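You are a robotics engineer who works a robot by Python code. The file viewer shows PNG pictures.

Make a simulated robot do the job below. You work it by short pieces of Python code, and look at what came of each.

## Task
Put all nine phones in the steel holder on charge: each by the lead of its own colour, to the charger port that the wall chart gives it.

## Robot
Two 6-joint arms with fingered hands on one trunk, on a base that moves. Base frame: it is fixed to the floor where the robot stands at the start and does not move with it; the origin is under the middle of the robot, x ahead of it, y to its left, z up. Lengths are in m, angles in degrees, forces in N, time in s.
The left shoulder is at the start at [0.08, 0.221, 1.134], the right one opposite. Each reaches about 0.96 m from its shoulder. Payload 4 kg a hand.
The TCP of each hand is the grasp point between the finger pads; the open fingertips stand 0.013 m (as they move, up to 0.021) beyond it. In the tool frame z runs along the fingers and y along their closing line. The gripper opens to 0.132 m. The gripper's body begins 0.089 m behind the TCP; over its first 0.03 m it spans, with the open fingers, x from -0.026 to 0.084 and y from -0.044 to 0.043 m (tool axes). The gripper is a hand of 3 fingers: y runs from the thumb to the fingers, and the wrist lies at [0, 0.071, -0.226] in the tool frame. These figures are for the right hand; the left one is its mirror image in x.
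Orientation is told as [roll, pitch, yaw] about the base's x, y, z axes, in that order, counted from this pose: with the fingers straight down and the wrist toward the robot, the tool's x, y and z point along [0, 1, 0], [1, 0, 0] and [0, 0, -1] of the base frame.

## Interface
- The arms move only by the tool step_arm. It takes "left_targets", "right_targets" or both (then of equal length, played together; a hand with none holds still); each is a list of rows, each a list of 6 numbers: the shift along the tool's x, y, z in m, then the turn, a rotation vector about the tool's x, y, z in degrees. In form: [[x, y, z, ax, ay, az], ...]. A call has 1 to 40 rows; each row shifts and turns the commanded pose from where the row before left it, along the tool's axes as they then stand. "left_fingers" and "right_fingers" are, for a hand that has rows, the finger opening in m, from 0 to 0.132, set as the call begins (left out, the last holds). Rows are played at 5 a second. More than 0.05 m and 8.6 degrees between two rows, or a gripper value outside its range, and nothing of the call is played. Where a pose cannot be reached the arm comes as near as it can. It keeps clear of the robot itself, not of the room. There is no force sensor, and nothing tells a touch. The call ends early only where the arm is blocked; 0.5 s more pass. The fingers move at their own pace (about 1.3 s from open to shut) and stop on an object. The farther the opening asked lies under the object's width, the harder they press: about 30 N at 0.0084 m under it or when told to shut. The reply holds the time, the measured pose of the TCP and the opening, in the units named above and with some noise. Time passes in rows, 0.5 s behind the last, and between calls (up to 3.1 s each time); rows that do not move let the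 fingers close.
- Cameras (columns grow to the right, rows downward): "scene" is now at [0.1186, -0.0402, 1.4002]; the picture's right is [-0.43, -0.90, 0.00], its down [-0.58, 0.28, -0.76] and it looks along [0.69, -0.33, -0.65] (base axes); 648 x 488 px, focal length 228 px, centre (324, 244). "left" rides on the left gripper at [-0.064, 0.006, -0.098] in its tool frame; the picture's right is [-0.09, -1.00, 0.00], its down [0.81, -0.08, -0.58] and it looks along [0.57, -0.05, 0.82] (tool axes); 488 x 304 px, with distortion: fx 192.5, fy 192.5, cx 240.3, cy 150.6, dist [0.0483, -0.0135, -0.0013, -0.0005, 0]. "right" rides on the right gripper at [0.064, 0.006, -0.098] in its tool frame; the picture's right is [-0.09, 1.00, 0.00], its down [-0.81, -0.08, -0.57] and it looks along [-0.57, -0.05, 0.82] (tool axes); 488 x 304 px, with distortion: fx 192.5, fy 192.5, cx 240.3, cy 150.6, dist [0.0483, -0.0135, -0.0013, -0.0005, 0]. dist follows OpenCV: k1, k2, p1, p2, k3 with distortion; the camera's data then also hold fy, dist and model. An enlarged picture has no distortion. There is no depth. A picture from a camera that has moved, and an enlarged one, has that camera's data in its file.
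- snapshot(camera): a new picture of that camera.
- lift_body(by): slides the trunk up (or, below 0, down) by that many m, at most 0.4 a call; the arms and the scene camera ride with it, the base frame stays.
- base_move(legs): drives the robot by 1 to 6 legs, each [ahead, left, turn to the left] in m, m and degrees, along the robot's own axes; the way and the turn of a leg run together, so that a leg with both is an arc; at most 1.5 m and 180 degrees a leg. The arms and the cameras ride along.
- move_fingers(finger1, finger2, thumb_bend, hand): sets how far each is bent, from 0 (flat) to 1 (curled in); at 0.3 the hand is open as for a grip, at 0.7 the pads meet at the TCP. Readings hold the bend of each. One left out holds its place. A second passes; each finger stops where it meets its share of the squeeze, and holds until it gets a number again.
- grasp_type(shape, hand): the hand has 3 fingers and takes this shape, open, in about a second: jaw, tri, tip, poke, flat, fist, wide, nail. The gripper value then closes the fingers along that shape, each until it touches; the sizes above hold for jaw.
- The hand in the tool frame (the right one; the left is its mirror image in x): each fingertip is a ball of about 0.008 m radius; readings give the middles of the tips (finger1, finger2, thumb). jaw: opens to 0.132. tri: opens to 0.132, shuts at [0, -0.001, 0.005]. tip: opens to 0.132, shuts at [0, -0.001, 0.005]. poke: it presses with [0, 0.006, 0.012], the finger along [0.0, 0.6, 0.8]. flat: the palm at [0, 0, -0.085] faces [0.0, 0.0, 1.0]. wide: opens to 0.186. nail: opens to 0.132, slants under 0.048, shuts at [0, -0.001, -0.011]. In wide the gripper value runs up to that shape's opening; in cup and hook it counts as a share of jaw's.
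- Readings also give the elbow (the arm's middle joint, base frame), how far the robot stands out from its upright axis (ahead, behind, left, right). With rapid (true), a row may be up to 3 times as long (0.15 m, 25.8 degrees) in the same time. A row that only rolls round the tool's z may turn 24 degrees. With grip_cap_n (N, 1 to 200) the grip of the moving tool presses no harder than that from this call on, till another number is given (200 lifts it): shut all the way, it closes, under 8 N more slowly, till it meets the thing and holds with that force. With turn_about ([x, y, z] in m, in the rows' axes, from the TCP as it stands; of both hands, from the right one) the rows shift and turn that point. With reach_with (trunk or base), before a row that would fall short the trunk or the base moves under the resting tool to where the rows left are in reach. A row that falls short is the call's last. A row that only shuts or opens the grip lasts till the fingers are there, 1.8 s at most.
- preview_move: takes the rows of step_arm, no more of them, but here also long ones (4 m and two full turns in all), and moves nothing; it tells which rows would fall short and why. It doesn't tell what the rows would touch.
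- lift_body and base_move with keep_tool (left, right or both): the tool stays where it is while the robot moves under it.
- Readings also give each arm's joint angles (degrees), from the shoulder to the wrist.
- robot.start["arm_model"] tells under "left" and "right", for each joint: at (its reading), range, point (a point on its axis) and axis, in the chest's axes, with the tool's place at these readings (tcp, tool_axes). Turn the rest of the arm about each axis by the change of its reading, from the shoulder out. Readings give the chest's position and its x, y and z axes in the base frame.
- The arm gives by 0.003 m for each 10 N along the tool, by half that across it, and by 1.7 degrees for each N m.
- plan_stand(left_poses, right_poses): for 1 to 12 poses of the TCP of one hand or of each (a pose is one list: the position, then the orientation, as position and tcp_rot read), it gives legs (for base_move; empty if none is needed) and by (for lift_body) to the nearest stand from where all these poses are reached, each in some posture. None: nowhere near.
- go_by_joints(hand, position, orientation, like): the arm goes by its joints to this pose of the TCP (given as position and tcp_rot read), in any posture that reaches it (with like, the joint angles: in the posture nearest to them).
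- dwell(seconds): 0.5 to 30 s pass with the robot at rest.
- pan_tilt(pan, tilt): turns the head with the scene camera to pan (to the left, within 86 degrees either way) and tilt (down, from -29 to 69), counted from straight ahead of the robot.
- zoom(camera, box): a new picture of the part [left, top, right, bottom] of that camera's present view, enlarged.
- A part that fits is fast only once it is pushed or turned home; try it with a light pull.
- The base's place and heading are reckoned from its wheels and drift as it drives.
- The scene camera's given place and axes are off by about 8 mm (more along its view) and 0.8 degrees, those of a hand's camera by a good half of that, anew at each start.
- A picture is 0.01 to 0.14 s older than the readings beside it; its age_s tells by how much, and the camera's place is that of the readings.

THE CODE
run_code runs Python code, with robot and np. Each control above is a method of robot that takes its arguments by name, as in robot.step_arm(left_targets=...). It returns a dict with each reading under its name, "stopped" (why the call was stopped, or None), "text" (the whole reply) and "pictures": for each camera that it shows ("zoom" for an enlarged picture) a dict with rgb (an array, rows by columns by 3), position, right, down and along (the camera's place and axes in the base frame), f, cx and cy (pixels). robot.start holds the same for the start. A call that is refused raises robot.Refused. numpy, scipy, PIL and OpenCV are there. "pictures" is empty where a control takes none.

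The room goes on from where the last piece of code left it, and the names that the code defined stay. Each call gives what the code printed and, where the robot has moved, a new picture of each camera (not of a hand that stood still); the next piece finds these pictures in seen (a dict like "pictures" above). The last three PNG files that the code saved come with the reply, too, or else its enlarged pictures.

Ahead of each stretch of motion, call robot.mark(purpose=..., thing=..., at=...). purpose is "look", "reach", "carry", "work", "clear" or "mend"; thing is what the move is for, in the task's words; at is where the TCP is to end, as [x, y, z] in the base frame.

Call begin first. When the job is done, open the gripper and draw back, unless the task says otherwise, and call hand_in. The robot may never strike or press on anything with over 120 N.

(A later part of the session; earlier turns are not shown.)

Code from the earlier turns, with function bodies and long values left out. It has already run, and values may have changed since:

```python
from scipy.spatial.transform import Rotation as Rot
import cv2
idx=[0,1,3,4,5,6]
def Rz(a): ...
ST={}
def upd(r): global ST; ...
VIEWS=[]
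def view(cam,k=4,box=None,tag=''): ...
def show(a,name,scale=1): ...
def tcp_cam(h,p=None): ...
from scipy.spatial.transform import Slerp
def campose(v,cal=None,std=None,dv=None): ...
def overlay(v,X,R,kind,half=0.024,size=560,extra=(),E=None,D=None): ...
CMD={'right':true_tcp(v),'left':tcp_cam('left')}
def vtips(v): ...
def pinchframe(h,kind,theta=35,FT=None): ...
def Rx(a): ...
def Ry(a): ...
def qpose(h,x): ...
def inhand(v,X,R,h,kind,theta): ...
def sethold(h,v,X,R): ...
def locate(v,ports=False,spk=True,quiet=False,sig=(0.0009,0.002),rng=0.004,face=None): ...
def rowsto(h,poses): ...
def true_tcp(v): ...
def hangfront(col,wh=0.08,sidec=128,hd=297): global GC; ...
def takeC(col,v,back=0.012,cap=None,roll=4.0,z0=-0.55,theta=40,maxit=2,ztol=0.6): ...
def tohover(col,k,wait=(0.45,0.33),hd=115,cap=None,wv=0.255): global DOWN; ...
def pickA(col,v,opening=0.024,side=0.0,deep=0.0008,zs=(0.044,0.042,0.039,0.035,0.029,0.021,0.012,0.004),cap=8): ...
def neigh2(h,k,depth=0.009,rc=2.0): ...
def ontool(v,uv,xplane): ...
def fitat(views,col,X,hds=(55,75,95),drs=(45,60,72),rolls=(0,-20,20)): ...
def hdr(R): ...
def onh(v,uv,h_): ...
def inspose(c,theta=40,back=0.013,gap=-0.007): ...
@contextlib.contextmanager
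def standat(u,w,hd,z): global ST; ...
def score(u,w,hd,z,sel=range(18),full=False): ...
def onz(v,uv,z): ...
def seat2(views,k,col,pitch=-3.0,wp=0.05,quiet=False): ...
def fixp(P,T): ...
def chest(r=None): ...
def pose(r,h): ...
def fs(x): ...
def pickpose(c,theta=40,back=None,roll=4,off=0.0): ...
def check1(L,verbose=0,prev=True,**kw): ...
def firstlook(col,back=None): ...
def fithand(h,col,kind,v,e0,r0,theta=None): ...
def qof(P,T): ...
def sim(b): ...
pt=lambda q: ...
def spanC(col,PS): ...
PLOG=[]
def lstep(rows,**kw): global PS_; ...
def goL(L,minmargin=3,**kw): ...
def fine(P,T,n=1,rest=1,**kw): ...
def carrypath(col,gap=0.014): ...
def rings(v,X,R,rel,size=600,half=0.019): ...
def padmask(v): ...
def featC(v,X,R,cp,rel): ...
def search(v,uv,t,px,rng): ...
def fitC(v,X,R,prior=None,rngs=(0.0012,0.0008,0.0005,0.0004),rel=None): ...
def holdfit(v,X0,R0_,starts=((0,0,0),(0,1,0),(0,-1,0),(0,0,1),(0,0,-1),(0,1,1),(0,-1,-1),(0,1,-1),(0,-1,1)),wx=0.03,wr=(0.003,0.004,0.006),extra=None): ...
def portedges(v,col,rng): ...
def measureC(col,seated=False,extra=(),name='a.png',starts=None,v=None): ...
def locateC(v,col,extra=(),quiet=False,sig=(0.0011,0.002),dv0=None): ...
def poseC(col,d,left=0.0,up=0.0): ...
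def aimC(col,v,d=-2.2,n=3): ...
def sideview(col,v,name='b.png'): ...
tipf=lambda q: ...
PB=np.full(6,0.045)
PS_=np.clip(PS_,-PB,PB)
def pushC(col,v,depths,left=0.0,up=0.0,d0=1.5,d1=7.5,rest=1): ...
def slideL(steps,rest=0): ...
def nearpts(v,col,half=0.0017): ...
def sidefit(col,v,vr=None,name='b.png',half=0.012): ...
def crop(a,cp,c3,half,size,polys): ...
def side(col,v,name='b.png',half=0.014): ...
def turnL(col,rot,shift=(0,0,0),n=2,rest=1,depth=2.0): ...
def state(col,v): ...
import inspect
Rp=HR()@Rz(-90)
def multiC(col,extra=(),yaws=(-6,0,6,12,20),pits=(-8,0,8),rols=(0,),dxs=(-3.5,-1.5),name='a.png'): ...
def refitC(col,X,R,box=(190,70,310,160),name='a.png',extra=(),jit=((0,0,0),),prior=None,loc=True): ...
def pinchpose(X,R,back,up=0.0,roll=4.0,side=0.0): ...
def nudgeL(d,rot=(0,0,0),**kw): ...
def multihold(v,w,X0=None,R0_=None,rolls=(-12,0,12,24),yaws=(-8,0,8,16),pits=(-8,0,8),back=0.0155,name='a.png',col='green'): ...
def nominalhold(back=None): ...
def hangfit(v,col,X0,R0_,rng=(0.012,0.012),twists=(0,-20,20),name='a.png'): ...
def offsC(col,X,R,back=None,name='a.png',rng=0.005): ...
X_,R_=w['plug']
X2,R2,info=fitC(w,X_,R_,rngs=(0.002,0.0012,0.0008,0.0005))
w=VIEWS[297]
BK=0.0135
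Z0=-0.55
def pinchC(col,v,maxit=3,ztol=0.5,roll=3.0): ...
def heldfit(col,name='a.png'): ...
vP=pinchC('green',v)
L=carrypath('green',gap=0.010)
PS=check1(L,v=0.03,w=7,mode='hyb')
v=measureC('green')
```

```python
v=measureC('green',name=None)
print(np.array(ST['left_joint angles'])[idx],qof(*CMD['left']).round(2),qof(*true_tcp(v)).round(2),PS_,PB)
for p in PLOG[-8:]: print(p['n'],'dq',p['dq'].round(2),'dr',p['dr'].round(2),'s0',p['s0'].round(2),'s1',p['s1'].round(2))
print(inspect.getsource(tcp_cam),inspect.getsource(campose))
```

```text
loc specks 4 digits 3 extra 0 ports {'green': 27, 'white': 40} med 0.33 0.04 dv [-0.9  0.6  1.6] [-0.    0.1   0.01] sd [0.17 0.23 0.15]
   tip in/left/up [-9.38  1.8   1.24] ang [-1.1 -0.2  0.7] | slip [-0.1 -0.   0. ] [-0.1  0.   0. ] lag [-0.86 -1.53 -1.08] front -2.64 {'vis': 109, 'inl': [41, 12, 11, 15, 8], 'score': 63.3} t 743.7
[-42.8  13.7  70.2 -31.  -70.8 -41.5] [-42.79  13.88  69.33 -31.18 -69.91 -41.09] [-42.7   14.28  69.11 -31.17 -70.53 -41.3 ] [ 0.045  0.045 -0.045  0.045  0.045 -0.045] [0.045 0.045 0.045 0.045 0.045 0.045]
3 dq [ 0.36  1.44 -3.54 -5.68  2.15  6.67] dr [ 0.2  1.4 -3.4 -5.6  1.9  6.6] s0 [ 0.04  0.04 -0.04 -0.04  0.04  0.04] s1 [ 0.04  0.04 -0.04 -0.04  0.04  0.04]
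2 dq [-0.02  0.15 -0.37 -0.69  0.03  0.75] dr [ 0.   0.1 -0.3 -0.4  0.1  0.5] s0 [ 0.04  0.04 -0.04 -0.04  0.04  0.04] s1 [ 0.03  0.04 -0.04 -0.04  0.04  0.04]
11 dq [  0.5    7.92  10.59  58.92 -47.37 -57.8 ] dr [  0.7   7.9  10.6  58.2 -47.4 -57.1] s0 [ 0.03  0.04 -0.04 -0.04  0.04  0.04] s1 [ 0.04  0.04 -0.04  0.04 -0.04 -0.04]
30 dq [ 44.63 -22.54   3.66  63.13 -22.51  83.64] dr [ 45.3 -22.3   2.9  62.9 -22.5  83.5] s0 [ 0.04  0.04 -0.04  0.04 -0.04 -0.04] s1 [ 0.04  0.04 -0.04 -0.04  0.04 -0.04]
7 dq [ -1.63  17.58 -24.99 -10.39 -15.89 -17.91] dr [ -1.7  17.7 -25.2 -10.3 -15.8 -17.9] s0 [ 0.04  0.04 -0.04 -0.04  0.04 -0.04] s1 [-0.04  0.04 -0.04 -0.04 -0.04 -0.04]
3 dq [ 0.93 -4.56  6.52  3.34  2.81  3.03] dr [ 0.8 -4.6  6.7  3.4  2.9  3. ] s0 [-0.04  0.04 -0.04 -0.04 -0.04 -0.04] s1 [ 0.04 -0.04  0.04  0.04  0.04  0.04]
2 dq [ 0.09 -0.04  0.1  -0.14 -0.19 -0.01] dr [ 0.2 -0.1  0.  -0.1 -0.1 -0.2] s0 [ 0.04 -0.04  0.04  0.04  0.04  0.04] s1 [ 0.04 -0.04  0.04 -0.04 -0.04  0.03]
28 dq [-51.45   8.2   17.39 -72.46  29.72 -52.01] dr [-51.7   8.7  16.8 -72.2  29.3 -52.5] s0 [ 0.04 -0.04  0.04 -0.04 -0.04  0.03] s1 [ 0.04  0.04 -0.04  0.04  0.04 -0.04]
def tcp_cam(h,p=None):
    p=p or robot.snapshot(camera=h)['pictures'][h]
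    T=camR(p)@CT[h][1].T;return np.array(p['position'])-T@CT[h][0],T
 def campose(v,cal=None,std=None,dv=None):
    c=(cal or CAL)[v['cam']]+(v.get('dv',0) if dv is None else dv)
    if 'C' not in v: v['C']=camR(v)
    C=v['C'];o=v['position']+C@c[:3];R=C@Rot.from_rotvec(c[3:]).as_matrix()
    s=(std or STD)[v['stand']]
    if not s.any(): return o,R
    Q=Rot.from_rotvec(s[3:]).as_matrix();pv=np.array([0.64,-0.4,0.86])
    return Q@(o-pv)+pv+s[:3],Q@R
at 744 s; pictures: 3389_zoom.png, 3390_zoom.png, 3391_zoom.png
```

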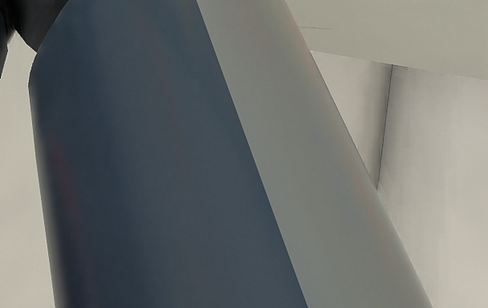

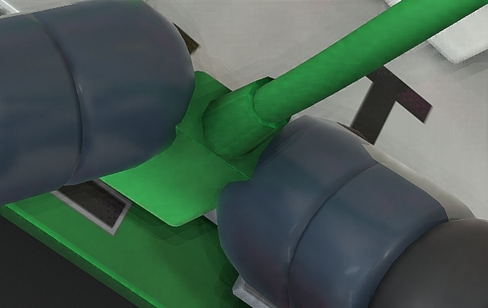

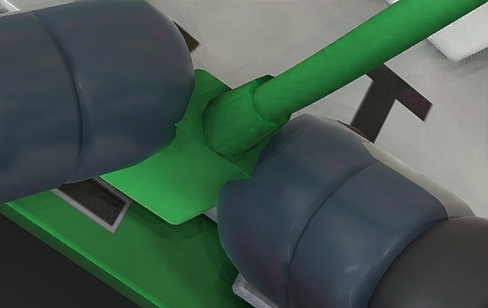

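```python
BIAS=np.array([-0.3,0.35])
def aimC(col,v,d=-2.6,n=3,k=0.75,extra=()):
    CMD['left']=true_tcp(v);t=BIAS+(1-k)*(v['tip'][1:]-BIAS);fine(*poseC(col,d,*t),n=n);return measureC(col,extra=extra)
NP=nearpts(v,'green');print(len(NP))
v=aimC('green',v,extra=NP)
```

```text
26
   loc specks 5 digits 4 extra 26 ports {'green': 17, 'white': 37} med 0.04 0.09 dv [-1.6  1.5  1.3] [ 0.    0.01 -0.03] sd [0.16 0.18 0.11]
   tip in/left/up [-3.01 -1.    1.45] ang [-0.2 -0.1 -0.3] | slip [-0.2 -0.1  0.1] [-0.2 -0.  -0.1] lag [ 0.2   1.05 -0.75] front 0.3 {'vis': 109, 'inl': [44, 12, 12, 15, 8], 'score': 65.5} t 744.7
at 745 s; pictures: scene, left, a.png
```

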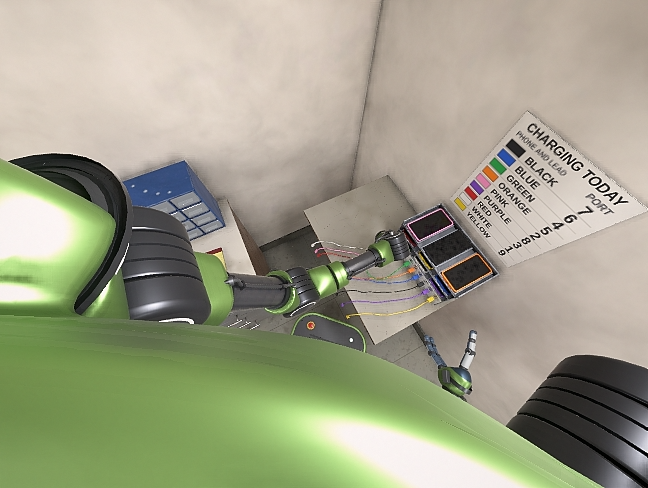

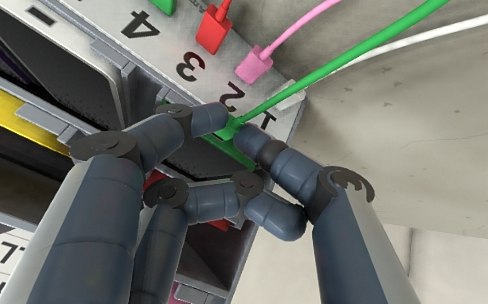

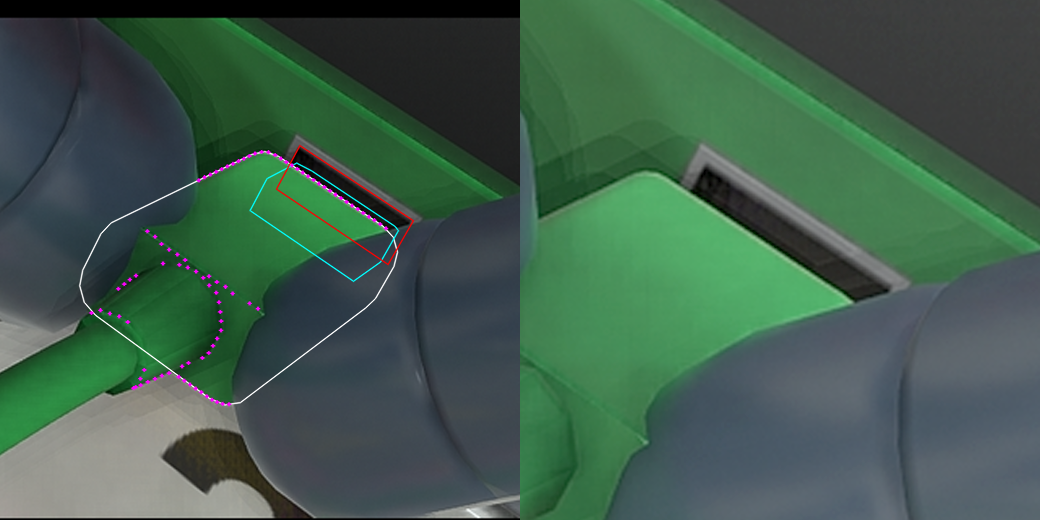

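```python
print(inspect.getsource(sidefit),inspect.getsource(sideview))
a=side('green',v)
```

```text
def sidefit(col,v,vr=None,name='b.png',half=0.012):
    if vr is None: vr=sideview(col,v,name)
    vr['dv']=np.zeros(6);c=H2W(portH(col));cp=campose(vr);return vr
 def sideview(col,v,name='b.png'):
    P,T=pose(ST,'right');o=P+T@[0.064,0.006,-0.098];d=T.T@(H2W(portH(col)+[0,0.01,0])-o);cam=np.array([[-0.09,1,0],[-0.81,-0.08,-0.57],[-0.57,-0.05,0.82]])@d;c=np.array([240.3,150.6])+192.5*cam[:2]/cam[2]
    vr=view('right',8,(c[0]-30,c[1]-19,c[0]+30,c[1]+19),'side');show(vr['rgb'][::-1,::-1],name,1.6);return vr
at 745 s; pictures: b.png
```

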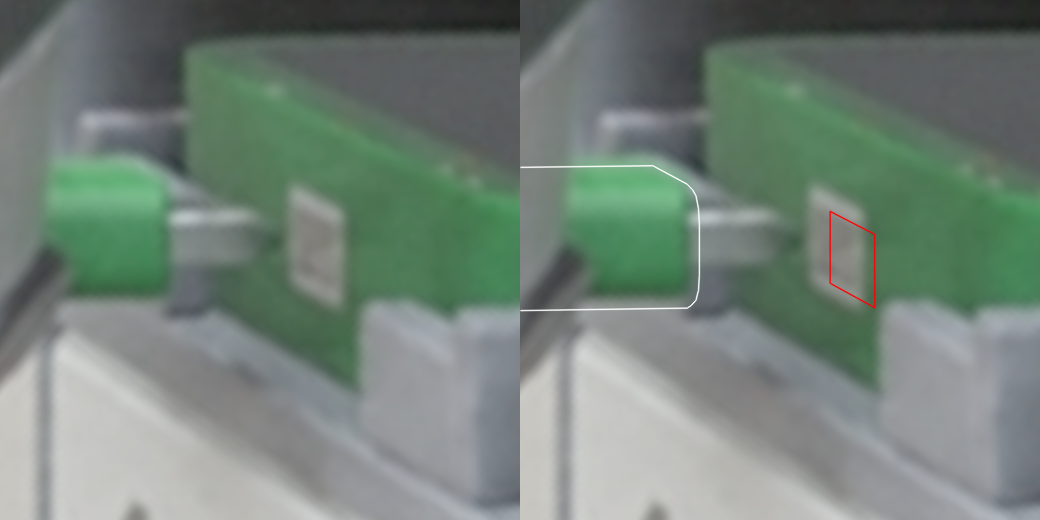

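```python
BIAS=np.array([-0.1,0.1])
robot.mark(purpose='work',thing='green lead, phone-end plug into the green phone',at=poseC('green',7)[0].round(3).tolist())
v=aimC('green',v,d=-1.0,n=2,k=1.0,extra=NP)
```

```text
loc specks 5 digits 3 extra 26 ports {'green': 18, 'white': 25} med 0.04 0.05 dv [-1.1  1.4 -0.3] [ 0.   -0.05  0.13] sd [0.15 0.18 0.11]
   tip in/left/up [-0.9  -1.73  0.87] ang [ 0.8 -3.3 -3. ] | slip [-0.6 -0.9  1.4] [ 0.5 -3.1 -3.1] lag [-0.71  0.41  0.99] front 0.25 {'vis': 99, 'inl': [34, 9, 9, 13, 9], 'score': 52.2} t 745.5
at 746 s; pictures: scene, a.png
```

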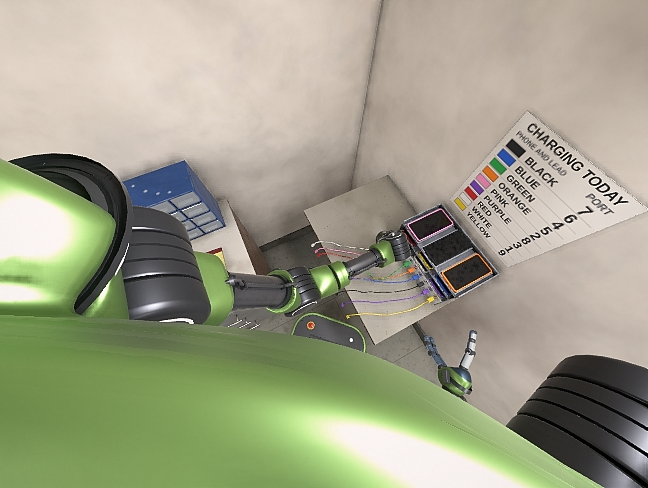

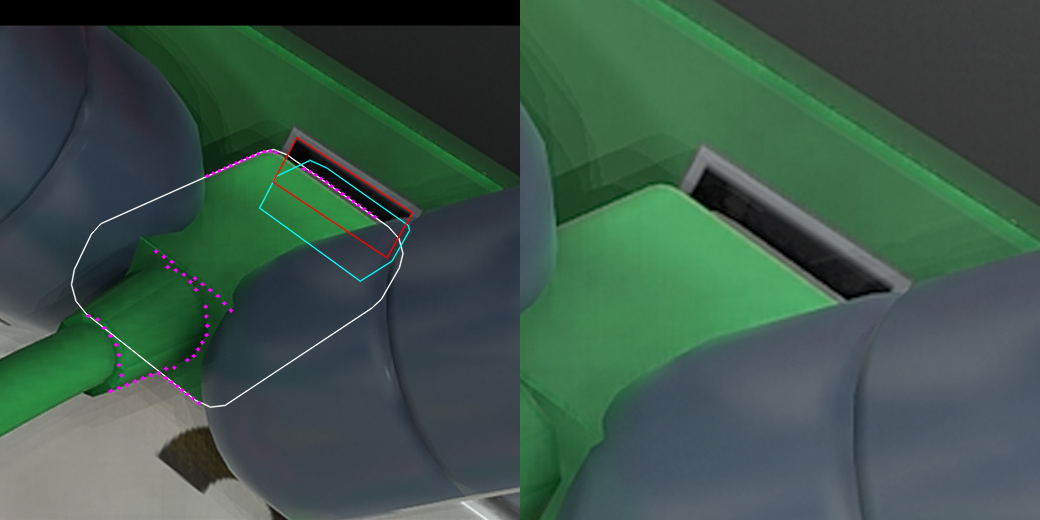

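```python
a=side('green',v);state('green',v);print(PLOG[-1])
```

```text
bend [0.68, 1.0, 0.72] open 0.0062 in hand [array([14.1, -4.2,  2.8]), array([ 4.3, -4.4, -4.6])] balls [[-14.8, -8.3, -0.1], [-14.8, 11.7, -0.1]]
{'dq': array([-0.0911,  0.5023, -0.9371, -0.3418,  0.0692,  0.6266]), 's0': array([-0.045,  0.045, -0.045, -0.045,  0.045,  0.045]), 's1': array([-0.045,  0.045, -0.045, -0.045,  0.045,  0.045]), 'dr': array([-0.3,  0.6, -1.3, -0.7,  0.3,  1.2]), 'n': 3}
at 746 s; pictures: b.png
```

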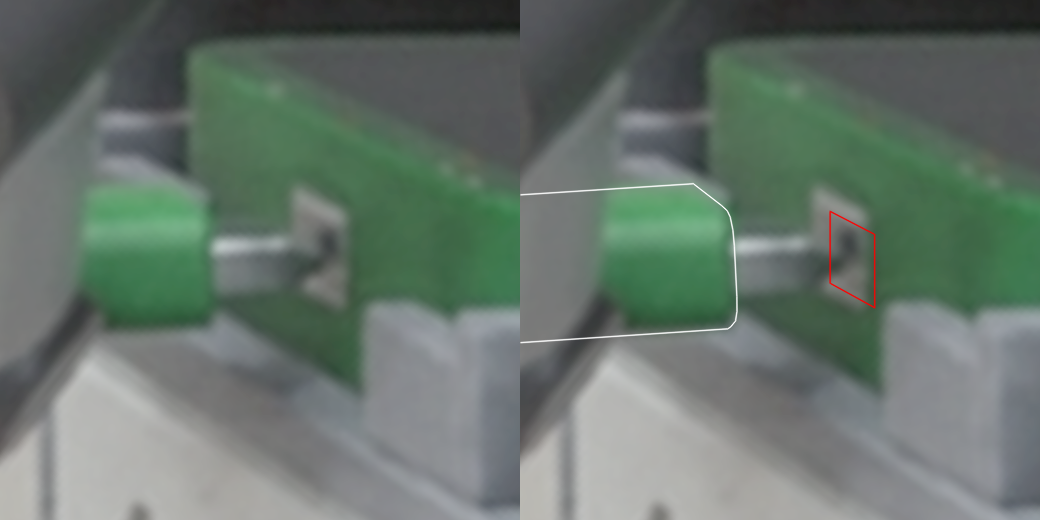

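```python
vs=[w for w in VIEWS if 'v6' in w and w['st']['t']>743]
print([(w['id'],w['st']['t'],w['st']['left_fingertips'][0],w['st']['left_fingertips'][2]) for w in vs])
A=vs[-2]['v6']['rgb'][::-1,::-1];B_=vs[-1]['v6']['rgb'][::-1,::-1]
br=lambda im:(255*(im/255.)**0.6).astype(np.uint8)
ed=lambda im:cv2.Canny(cv2.GaussianBlur(br(im),(0,0),1.0),12,30)>0
A2=cv2.resize(br(A),None,fx=2,fy=2,interpolation=cv2.INTER_CUBIC);B2=cv2.resize(br(B_),None,fx=2,fy=2,interpolation=cv2.INTER_CUBIC)
C2=B2.copy();C2[cv2.resize(ed(A).astype(np.uint8),None,fx=2,fy=2,interpolation=cv2.INTER_NEAREST)>0]=(255,0,255)
show(np.vstack([A2,B2]),'a.png');show(C2,'b.png',1.3)
```

```text
[(359, 743.7, [-0.012, 0.015, 0.0046], [0.0002, -0.005, 0.0028]), (361, 743.7, [-0.012, 0.015, 0.0046], [0.0002, -0.005, 0.0028]), (363, 744.7, [-0.012, 0.015, 0.0046], [0.0002, -0.005, 0.0028]), (366, 745.5, [-0.0118, 0.0122, 0.0023], [-0.0002, -0.0041, 0.0021])]
at 746 s; pictures: a.png, b.png
```

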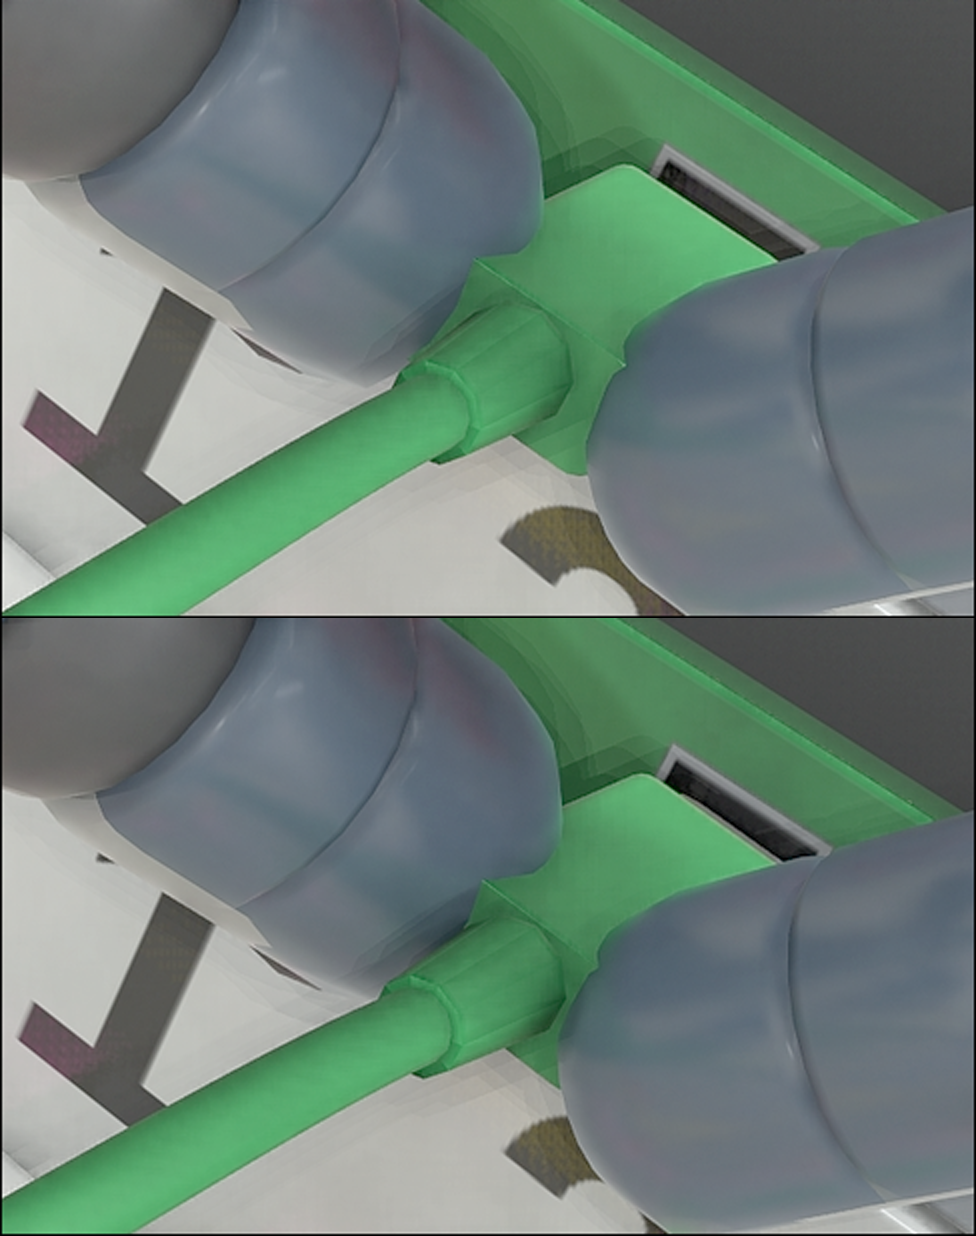

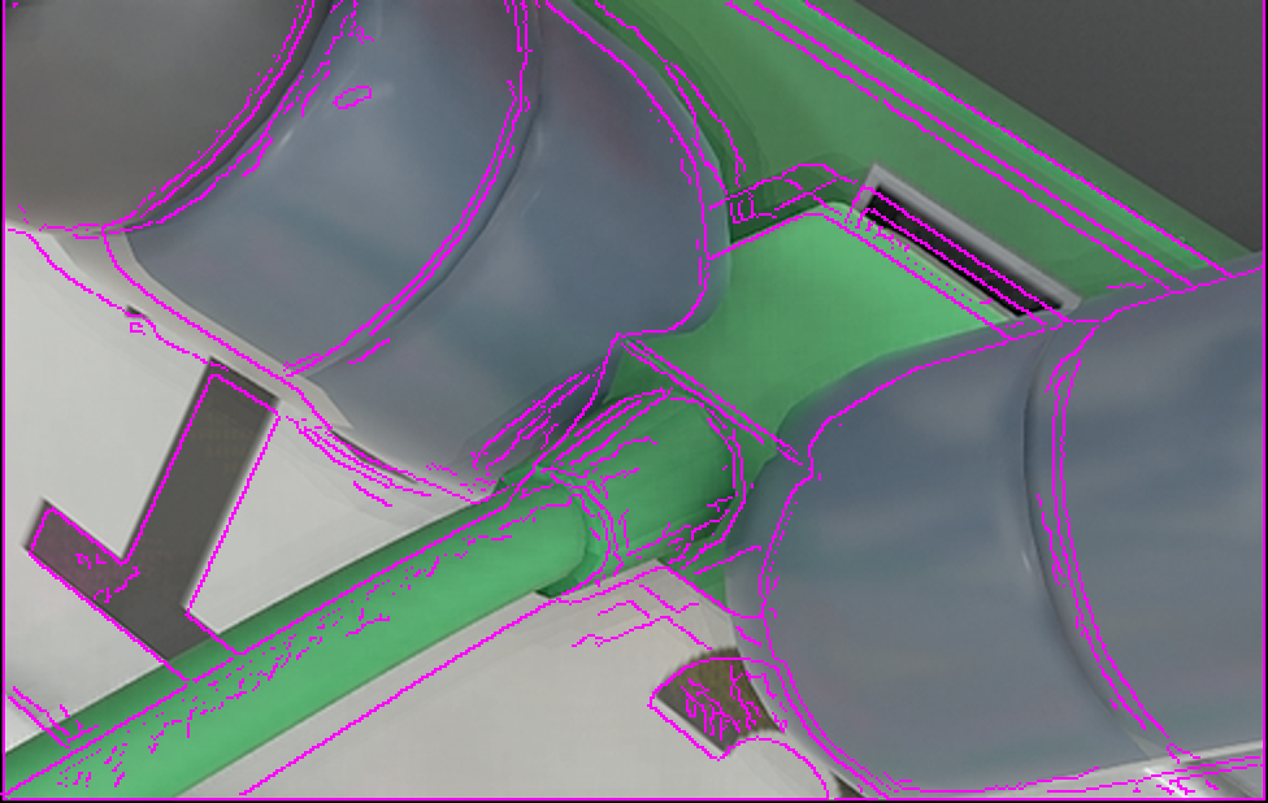

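```python
np.set_printoptions(linewidth=200,suppress=True)
cum=np.zeros(6)
for i,p in enumerate(PLOG):
    cum+=p['dr']-p['dq'];print(i,p['n'],'dq',p['dq'].round(2),'err',(p['dr']-p['dq']).round(2),'cum',cum.round(2))
for w in VIEWS[284:]:
    if w.get('cam')=='left' and 'st' in w and ('v6' in w or w['tag'].startswith('L round')):
        st=w['st'];P,T=true_tcp(w);Pr,Tr=pose(st,'left');Pq,Tq=qpose('left',np.array(st['left_joint angles'])[idx])
        print(w['id'],st['t'],st['chest position'],'read-true',((Pr-P)@Rp*1000).round(1),'joints-true',((Pq-P)@Rp*1000).round(1))
```

```text
0 30 dq [-51.3   19.09   1.72 -81.32  18.44 -68.03] err [-0.2   0.11  0.08  0.62  0.06 -0.77] cum [-0.2   0.11  0.08  0.62  0.06 -0.77]
1 4 dq [-2.5   2.73 -3.87 -3.55 -3.64  5.67] err [-0.   -0.13  0.17  0.15  0.14 -0.07] cum [-0.2  -0.02  0.25  0.77  0.21 -0.83]
2 6 dq [ 0.32  1.   -1.3   0.19  0.45 -0.06] err [-0.22 -0.1   0.1  -0.19 -0.35  0.06] cum [-0.42 -0.12  0.35  0.57 -0.14 -0.77]
3 4 dq [ 0.07  0.61 -0.95 -0.06  0.31  0.15] err [ 0.03 -0.21  0.35  0.06 -0.11 -0.25] cum [-0.39 -0.33  0.7   0.64 -0.26 -1.03]
4 4 dq [-0.1   0.65 -0.87 -0.06  0.12  0.22] err [-0.   -0.25  0.27  0.06 -0.22 -0.12] cum [-0.39 -0.58  0.96  0.7  -0.47 -1.15]
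5 4 dq [-0.09  0.76 -1.05 -0.08  0.19  0.26] err [-0.01 -0.16  0.25 -0.02 -0.19 -0.06] cum [-0.4  -0.74  1.22  0.67 -0.66 -1.2 ]
6 5 dq [-1.67  0.68 -1.48 -3.21 -2.15  4.32] err [-0.13  0.22 -0.42 -0.29  0.25  0.38] cum [-0.53 -0.52  0.8   0.39 -0.41 -0.82]
7 3 dq [ 0.02 -1.03  1.4   0.08 -0.28 -0.27] err [-0.02  0.53 -0.7  -0.08  0.28  0.37] cum [-0.55  0.01  0.09  0.31 -0.14 -0.46]
8 3 dq [ 0.76 -2.29  3.34  0.03  2.77 -5.09] err [ 0.04  0.09 -0.04  0.37 -0.17 -0.11] cum [-0.51  0.09  0.05  0.68 -0.31 -0.56]
9 1 dq [0. 0. 0. 0. 0. 0.] err [ 0.   0.   0.  -0.1  0.   0. ] cum [-0.51  0.09  0.05  0.58 -0.31 -0.56]
10 4 dq [ 0.26 -0.14  0.08  0.02  0.21 -0.17] err [ 0.04  0.04 -0.08 -0.02 -0.21 -0.13] cum [-0.46  0.13 -0.02  0.56 -0.52 -0.7 ]
11 1 dq [0. 0. 0. 0. 0. 0.] err [0.  0.  0.  0.  0.1 0. ] cum [-0.46  0.13 -0.02  0.56 -0.42 -0.7 ]
12 9 dq [  8.99 -10.23  -4.53 -28.06  49.72  30.95] err [ 0.21 -0.07 -0.07  0.26  0.38 -0.55] cum [-0.26  0.06 -0.09  0.82 -0.03 -1.25]
13 3 dq [ 0.36  1.44 -3.54 -5.68  2.15  6.67] err [-0.16 -0.04  0.14  0.08 -0.25 -0.07] cum [-0.42  0.02  0.05  0.9  -0.29 -1.32]
14 2 dq [-0.02  0.15 -0.37 -0.69  0.03  0.75] err [ 0.02 -0.05  0.07  0.29  0.07 -0.25] cum [-0.4  -0.03  0.12  1.19 -0.22 -1.57]
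15 11 dq [  0.5    7.92  10.59  58.92 -47.37 -57.8 ] err [ 0.2  -0.02  0.01 -0.72 -0.03  0.7 ] cum [-0.2  -0.05  0.13  0.47 -0.24 -0.87]
16 30 dq [ 44.63 -22.54   3.66  63.13 -22.51  83.64] err [ 0.67  0.24 -0.76 -0.23  0.01 -0.14] cum [ 0.47  0.2  -0.63  0.24 -0.23 -1.01]
17 7 dq [ -1.63  17.58 -24.99 -10.39 -15.89 -17.91] err [-0.07  0.12 -0.21  0.09  0.09  0.01] cum [ 0.41  0.31 -0.85  0.33 -0.15 -1.  ]
18 3 dq [ 0.93 -4.56  6.52  3.34  2.81  3.03] err [-0.13 -0.04  0.18  0.06  0.09 -0.03] cum [ 0.28  0.27 -0.67  0.38 -0.05 -1.03]
19 2 dq [ 0.09 -0.04  0.1  -0.14 -0.19 -0.01] err [ 0.11 -0.06 -0.1   0.04  0.09 -0.19] cum [ 0.39  0.21 -0.77  0.42  0.03 -1.22]
20 28 dq [-51.45   8.2   17.39 -72.46  29.72 -52.01] err [-0.25  0.5  -0.59  0.26 -0.42 -0.49] cum [ 0.14  0.71 -1.36  0.68 -0.39 -1.71]
21 4 dq [-0.62  1.26 -1.93 -1.3   0.45  0.37] err [ 0.02 -0.16  0.23  0.2   0.05 -0.47] cum [ 0.16  0.56 -1.14  0.88 -0.34 -2.17]
22 3 dq [-0.09  0.5  -0.94 -0.34  0.07  0.63] err [-0.21  0.1  -0.36 -0.36  0.23  0.57] cum [-0.05  0.65 -1.5   0.53 -0.11 -1.6 ]
285 690.0 [0.5308, 0.1162, 1.5767] read-true [-0.1  0.4  0.6] joints-true [-0.9 -0.2  2.3]
292 701.1 [0.531, 0.1155, 1.5758] read-true [-1.4  0.9 -0.2] joints-true [-1.9 -2.7  1.3]
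297 702.1 [0.5308, 0.1151, 1.5758] read-true [-1.7  0.5 -0.6] joints-true [-1.6 -2.7  1.7]
300 703.3 [0.5294, 0.1153, 1.5764] read-true [-0.4  1.  -0.2] joints-true [-1.6 -2.7  1. ]
303 704.2 [0.5298, 0.1154, 1.5769] read-true [-1.   1.6 -0.9] joints-true [-0.8 -2.7  0.8]
307 705.2 [0.5302, 0.1158, 1.5769] read-true [-1.2  0.9 -1.2] joints-true [-1.4 -3.   0.2]
310 706.2 [0.5307, 0.118, 1.5765] read-true [-0.5 -0.  -0.5] joints-true [-0.3 -2.7  0.2]
313 707.4 [0.5306, 0.1176, 1.5765] read-true [-1.3  0.4 -0.3] joints-true [-0.2 -2.6  0.7]
316 709.5 [0.5304, 0.115, 1.5766] read-true [-1.7  1.7 -0.2] joints-true [-1.7 -2.4  1.8]
319 710.4 [0.5306, 0.1155, 1.5766] read-true [-0.6  1.  -1. ] joints-true [-2.  -2.5  0.8]
323 712.4 [0.5309, 0.1154, 1.5766] read-true [-0.6  1.  -1. ] joints-true [-1.7 -3.1  1.2]
325 713.2 [0.5311, 0.1158, 1.5775] read-true [-0.2  1.8 -1.8] joints-true [-1.8 -2.8  0.4]
328 713.2 [0.5311, 0.1158, 1.5775] read-true [-0.2  1.8 -1.8] joints-true [-1.8 -2.8  0.4]
331 714.9 [0.5289, 0.114, 1.5759] read-true [-0.2  1.2 -0.3] joints-true [-2.8 -1.7  0.7]
336 716.5 [0.5291, 0.1141, 1.5759] read-true [-0.6  1.1  0.1] joints-true [-2.2 -1.7  2. ]
338 719.7 [0.5293, 0.1155, 1.5768] read-true [-1.5  2.  -1.7] joints-true [-2.  -1.7  0.5]
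340 720.7 [0.5293, 0.1154, 1.5768] read-true [-0.5  2.2 -2.3] joints-true [-1.6 -1.4  0.8]
342 721.1 [0.5293, 0.1154, 1.5768] read-true [-1.4  0.9 -1.9] joints-true [-2.  -1.8  0.5]
344 722.2 [0.5293, 0.1154, 1.5768] read-true [-1.   0.3 -1.8] joints-true [-1.5 -2.5  0.4]
346 725.1 [0.5294, 0.1152, 1.5768] read-true [-2.1  1.7 -0.3] joints-true [-2.2 -1.6  1.8]
353 732.6 [0.5296, 0.1151, 1.5762] read-true [-0.6 -0.3  1.3] joints-true [-0.8  0.7  2.3]
354 735.0 [0.5301, 0.1146, 1.5762] read-true [-2.3  1.3  0.7] joints-true [-2.5 -0.1  1.3]
355 735.0 [0.5301, 0.1146, 1.5762] read-true [-2.3  1.3  0.7] joints-true [-2.5 -0.1  1.3]
356 735.9 [0.5295, 0.1152, 1.5762] read-true [-0.9  0.7 -0.5] joints-true [0.2 2.4 1.5]
357 736.5 [0.5299, 0.1149, 1.5762] read-true [-0.6  1.4  1.3] joints-true [-1.4  0.9  2.8]
359 743.7 [0.5303, 0.1142, 1.5771] read-true [-2.5  0.2  0. ] joints-true [-2.2 -1.5  2. ]
361 743.7 [0.5303, 0.1142, 1.5771] read-true [-2.5  0.2 -0. ] joints-true [-2.2 -1.5  2. ]
363 744.7 [0.5303, 0.1142, 1.5771] read-true [-2.2  1.2 -0.4] joints-true [-2.7 -2.1  1. ]
366 745.5 [0.5303, 0.1142, 1.5771] read-true [-1.9  0.4 -0.9] joints-true [-2.4 -2.5  1.3]
at 746 s; pictures: none, as the robot has not moved
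```

```python
CMD['left']=true_tcp(v);P0,T0=CMD['left']
p1=(P0+Rp@[-0.002,0,0],T0);p2=poseC('green',-3.2,-0.3,0.5)
rows,_=rowsto('left',[p1,((p1[0]+p2[0])/2,Slerp([0,1],Rot.from_matrix([T0,p2[1]]))(0.5).as_matrix()),p2]);lstep(rows+[[0]*6]*2,grip_cap_n=25)
v=measureC('green',extra=NP);state('green',v);a=side('green',v)
```

```text
loc specks 3 digits 3 extra 26 ports {'green': 18, 'white': 25} med 0.05 0.05 dv [-0.2  1.   0.6] [-0.06  0.1   0.11] sd [0.17 0.2  0.12]
   tip in/left/up [-4.37 -1.    1.42] ang [-0.6  1.6  0.1] | slip [-0.3 -0.  -0.3] [-0.3  1.6  0.2] lag [ 0.81  0.64 -1.36] front -0.86 {'vis': 97, 'inl': [38, 6, 9, 13, 9], 'score': 53.0} t 746.9
   bend [0.68, 1.0, 0.72] open 0.0062 in hand [array([13.8, -4.1,  2.5]), array([ 4.1, -2.8, -4.3])] balls [[-14.5, -8.2, -0.3], [-14.4, 11.8, -0.2]]
at 747 s; pictures: scene, left, a.png, b.png
```

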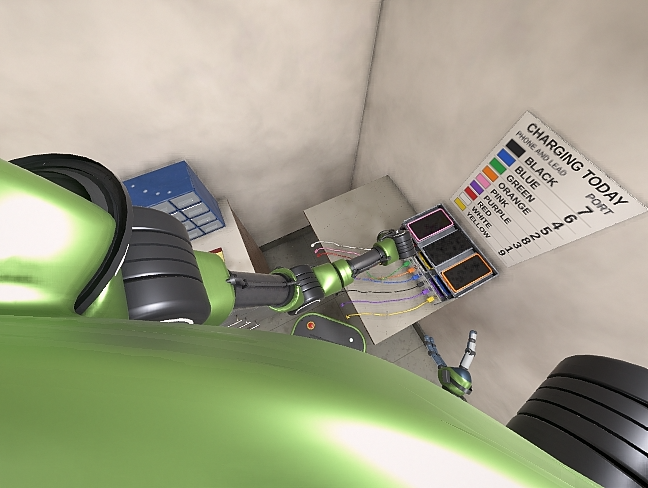

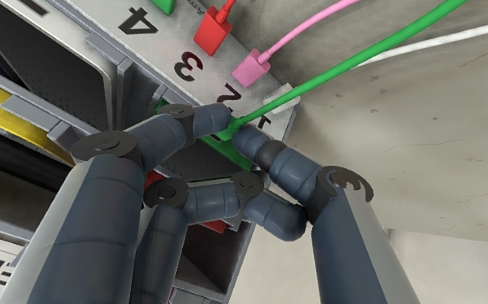

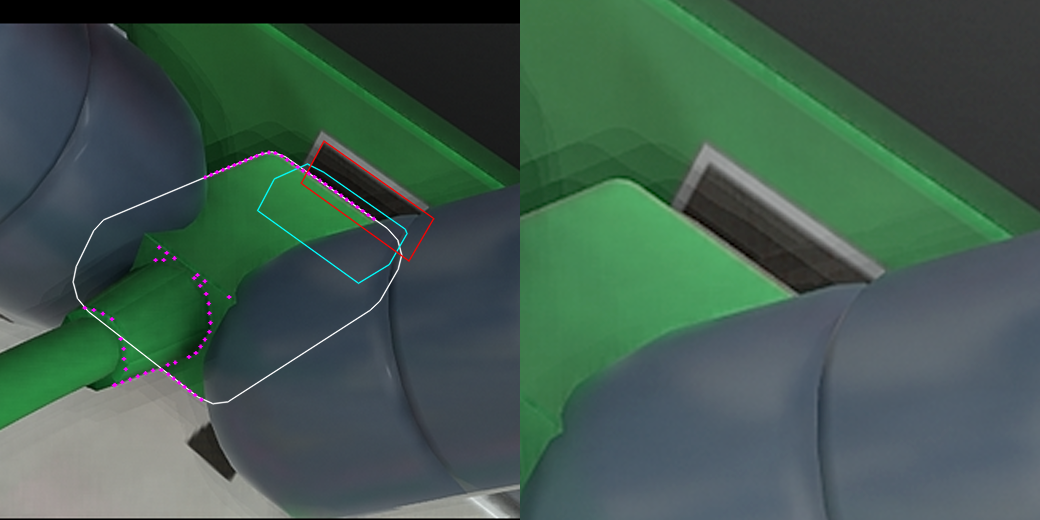

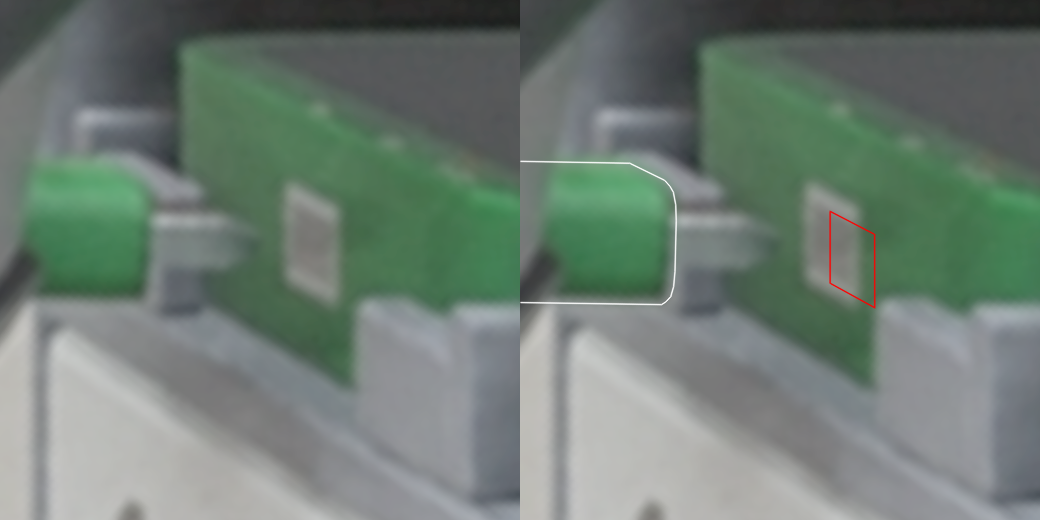

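```python
BIAS=np.array([-0.2,0.55])
slideL([(0.7,0,0),(0.6,0,0)],rest=1)
v=measureC('green',extra=NP)
```

```text
slide [1.3 0.  0. ]
   loc specks 3 digits 3 extra 26 ports {'green': 17, 'white': 19} med 0.04 0.05 dv [-2.   2.1  0.3] [-0.06  0.01  0.03] sd [0.16 0.2  0.11]
   tip in/left/up [-3.16 -0.1   0.84] ang [-0.8  1.9  0.1] | slip [-0.2 -0.1  0.1] [-0.2  0.1  0. ] lag [ 0.66 -0.32 -0.74] front -0.83 {'vis': 96, 'inl': [37, 7, 9, 13, 9], 'score': 52.6} t 747.6
at 748 s; pictures: scene, a.png
```

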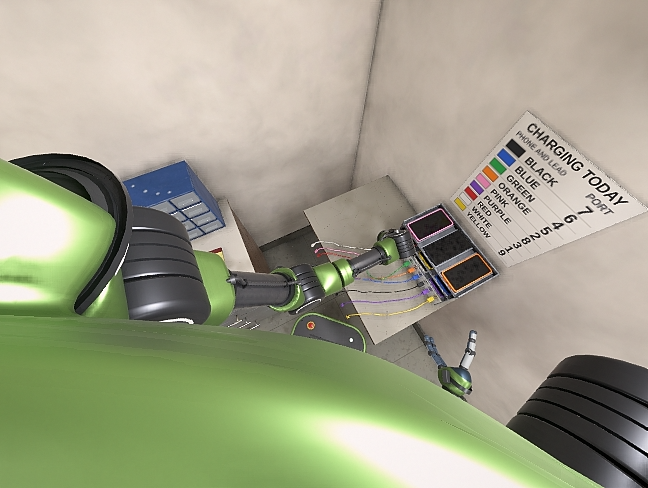

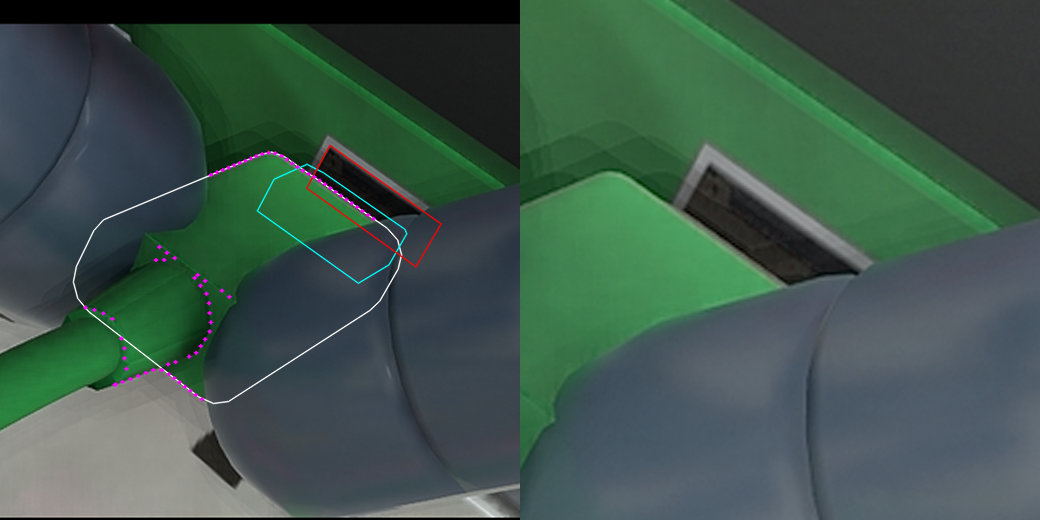

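```python
slideL([(1.2,-0.1,-0.1),(1.3,-0.05,-0.1),(1.4,0,0),(1.4,-0.2,0),(1.4,-0.25,0),(1.3,-0.25,0)],rest=1)
v=measureC('green',seated=True,extra=NP);state('green',v);a=side('green',v)
```

```text
slide [ 8.  -0.8 -0.2]
   loc specks 3 digits 3 extra 25 ports {'green': 13, 'white': 13} med 0.07 0.06 dv [-1.1  1.7  0.7] [-0.14  0.02 -0.04] sd [0.2  0.22 0.15]
   tip in/left/up [ 0.55 -1.13  1.18] ang [-1.   0.   0.2] | slip [-1.3  0.   0.8] [-0.3 -1.9  0. ] lag [ 3.71 -0.06 -0.19] front 1.06 {'vis': 96, 'inl': [38, 10, 10, 13, 7], 'score': 54.4} t 749.4
   bend [0.68, 1.0, 0.72] open 0.0056 in hand [array([12.3, -4.1,  3.4]), array([ 3.6, -4.5, -4.3])] balls [[-13.0, -8.2, -0.9], [-12.9, 11.8, -0.6]]
at 749 s; pictures: scene, left, a.png, b.png
```

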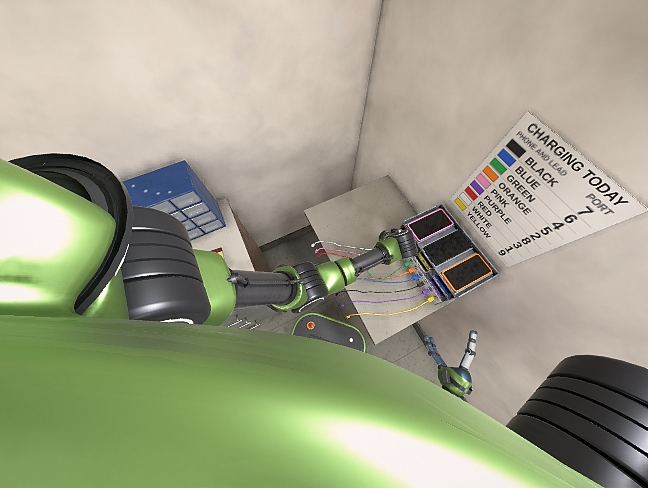

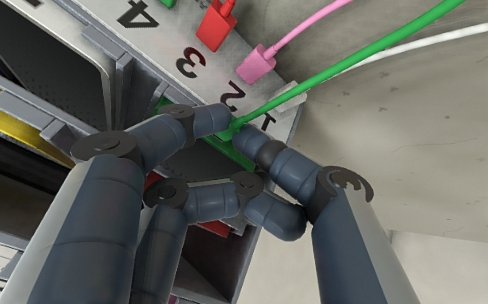

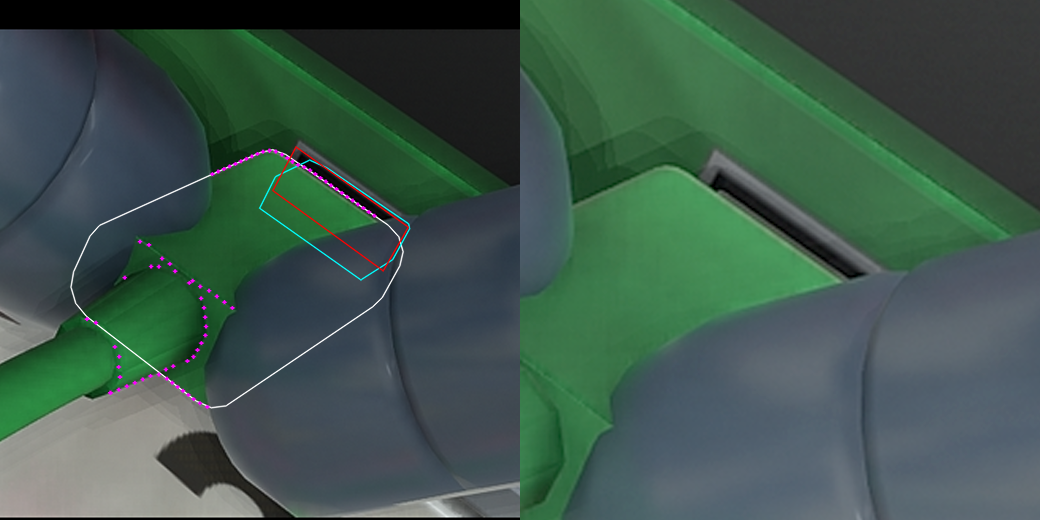

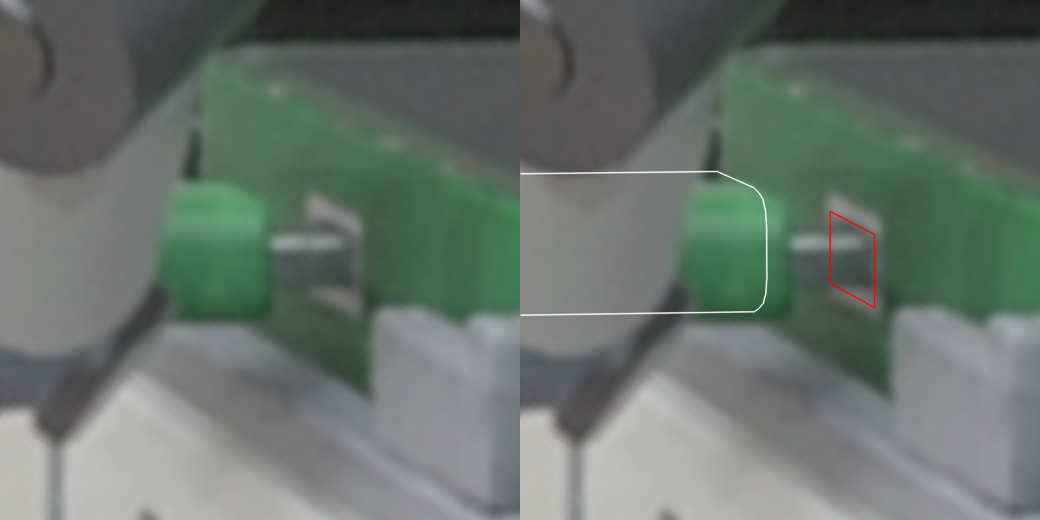

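```python
slideL([(1.5,-0.2,0.1),(1.5,-0.2,0.1)],rest=1)
v=measureC('green',seated=True,extra=NP);state('green',v);a=side('green',v)
```

```text
slide [ 3.  -0.4  0.2]
   loc specks 4 digits 3 extra 25 ports {'green': 9, 'white': 11} med 0.1 0.05 dv [-0.5 -0.3  0.5] [-0.2  -0.05 -0.  ] sd [0.21 0.23 0.15]
   tip in/left/up [ 2.33 -1.01  0.51] ang [-0.3  1.2  1.4] | slip [-0.1  0.8 -0.7] [0.8 1.1 1.2] lag [ 4.78  0.37 -0.19] front 1.41 {'vis': 101, 'inl': [37, 11, 15, 15, 8], 'score': 59.1} t 750.1
   bend [0.69, 1.0, 0.72] open 0.0056 in hand [array([12.2, -3.2,  2.7]), array([ 4.4, -3.5, -3. ])] balls [[-13.0, -10.2, 0.5], [-12.2, 12.3, -0.9]]
at 750 s; pictures: scene, a.png, b.png
```

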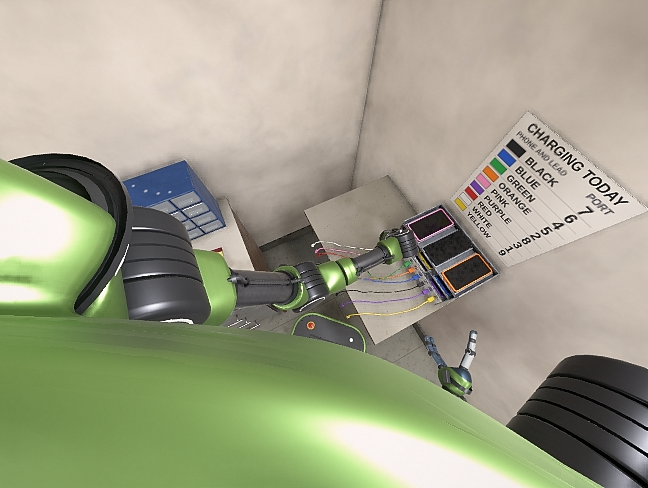

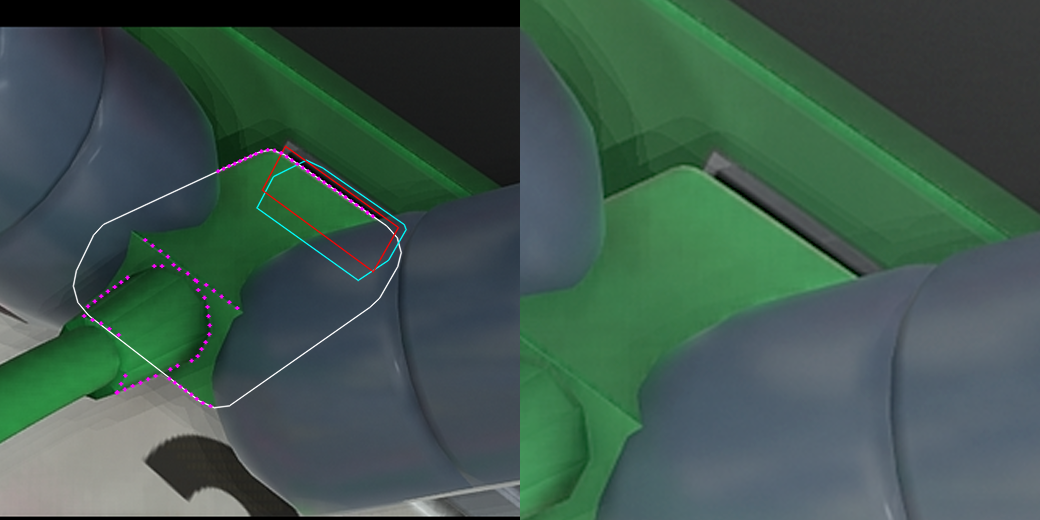

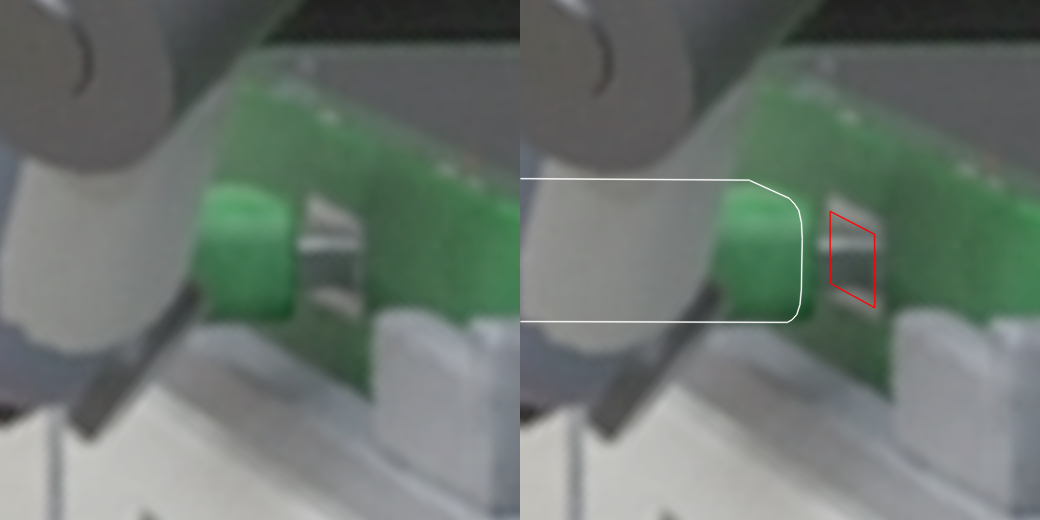

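```python
slideL([(1.3,0.0,-0.1),(1.3,0.0,-0.1)],rest=1)
v=measureC('green',seated=True,extra=NP);state('green',v);a=side('green',v)
```

```text
slide [ 2.6  0.  -0.2]
   loc specks 3 digits 2 extra 26 ports {'white': 9} med 0.05 0.04 dv [-1.1  0.8 -0.8] [-0.05  0.06 -0.01] sd [0.2  0.22 0.15]
   tip in/left/up [ 3.02 -1.02  0.42] ang [-1.1  1.   0.2] | slip [-0.8  0.2 -0. ] [-0.9 -0.4 -1.1] lag [ 5.82  0.42 -0.32] front 1.59 {'vis': 100, 'inl': [36, 13, 16, 14, 7], 'score': 59.4} t 750.7
   bend [0.69, 1.0, 0.72] open 0.0058 in hand [array([11.4, -2.9,  2.7]), array([ 3.5, -3.8, -4.2])] balls [[-12.1, -9.3, -0.0], [-11.6, 11.9, -0.6]]
at 751 s; pictures: scene, a.png, b.png
```

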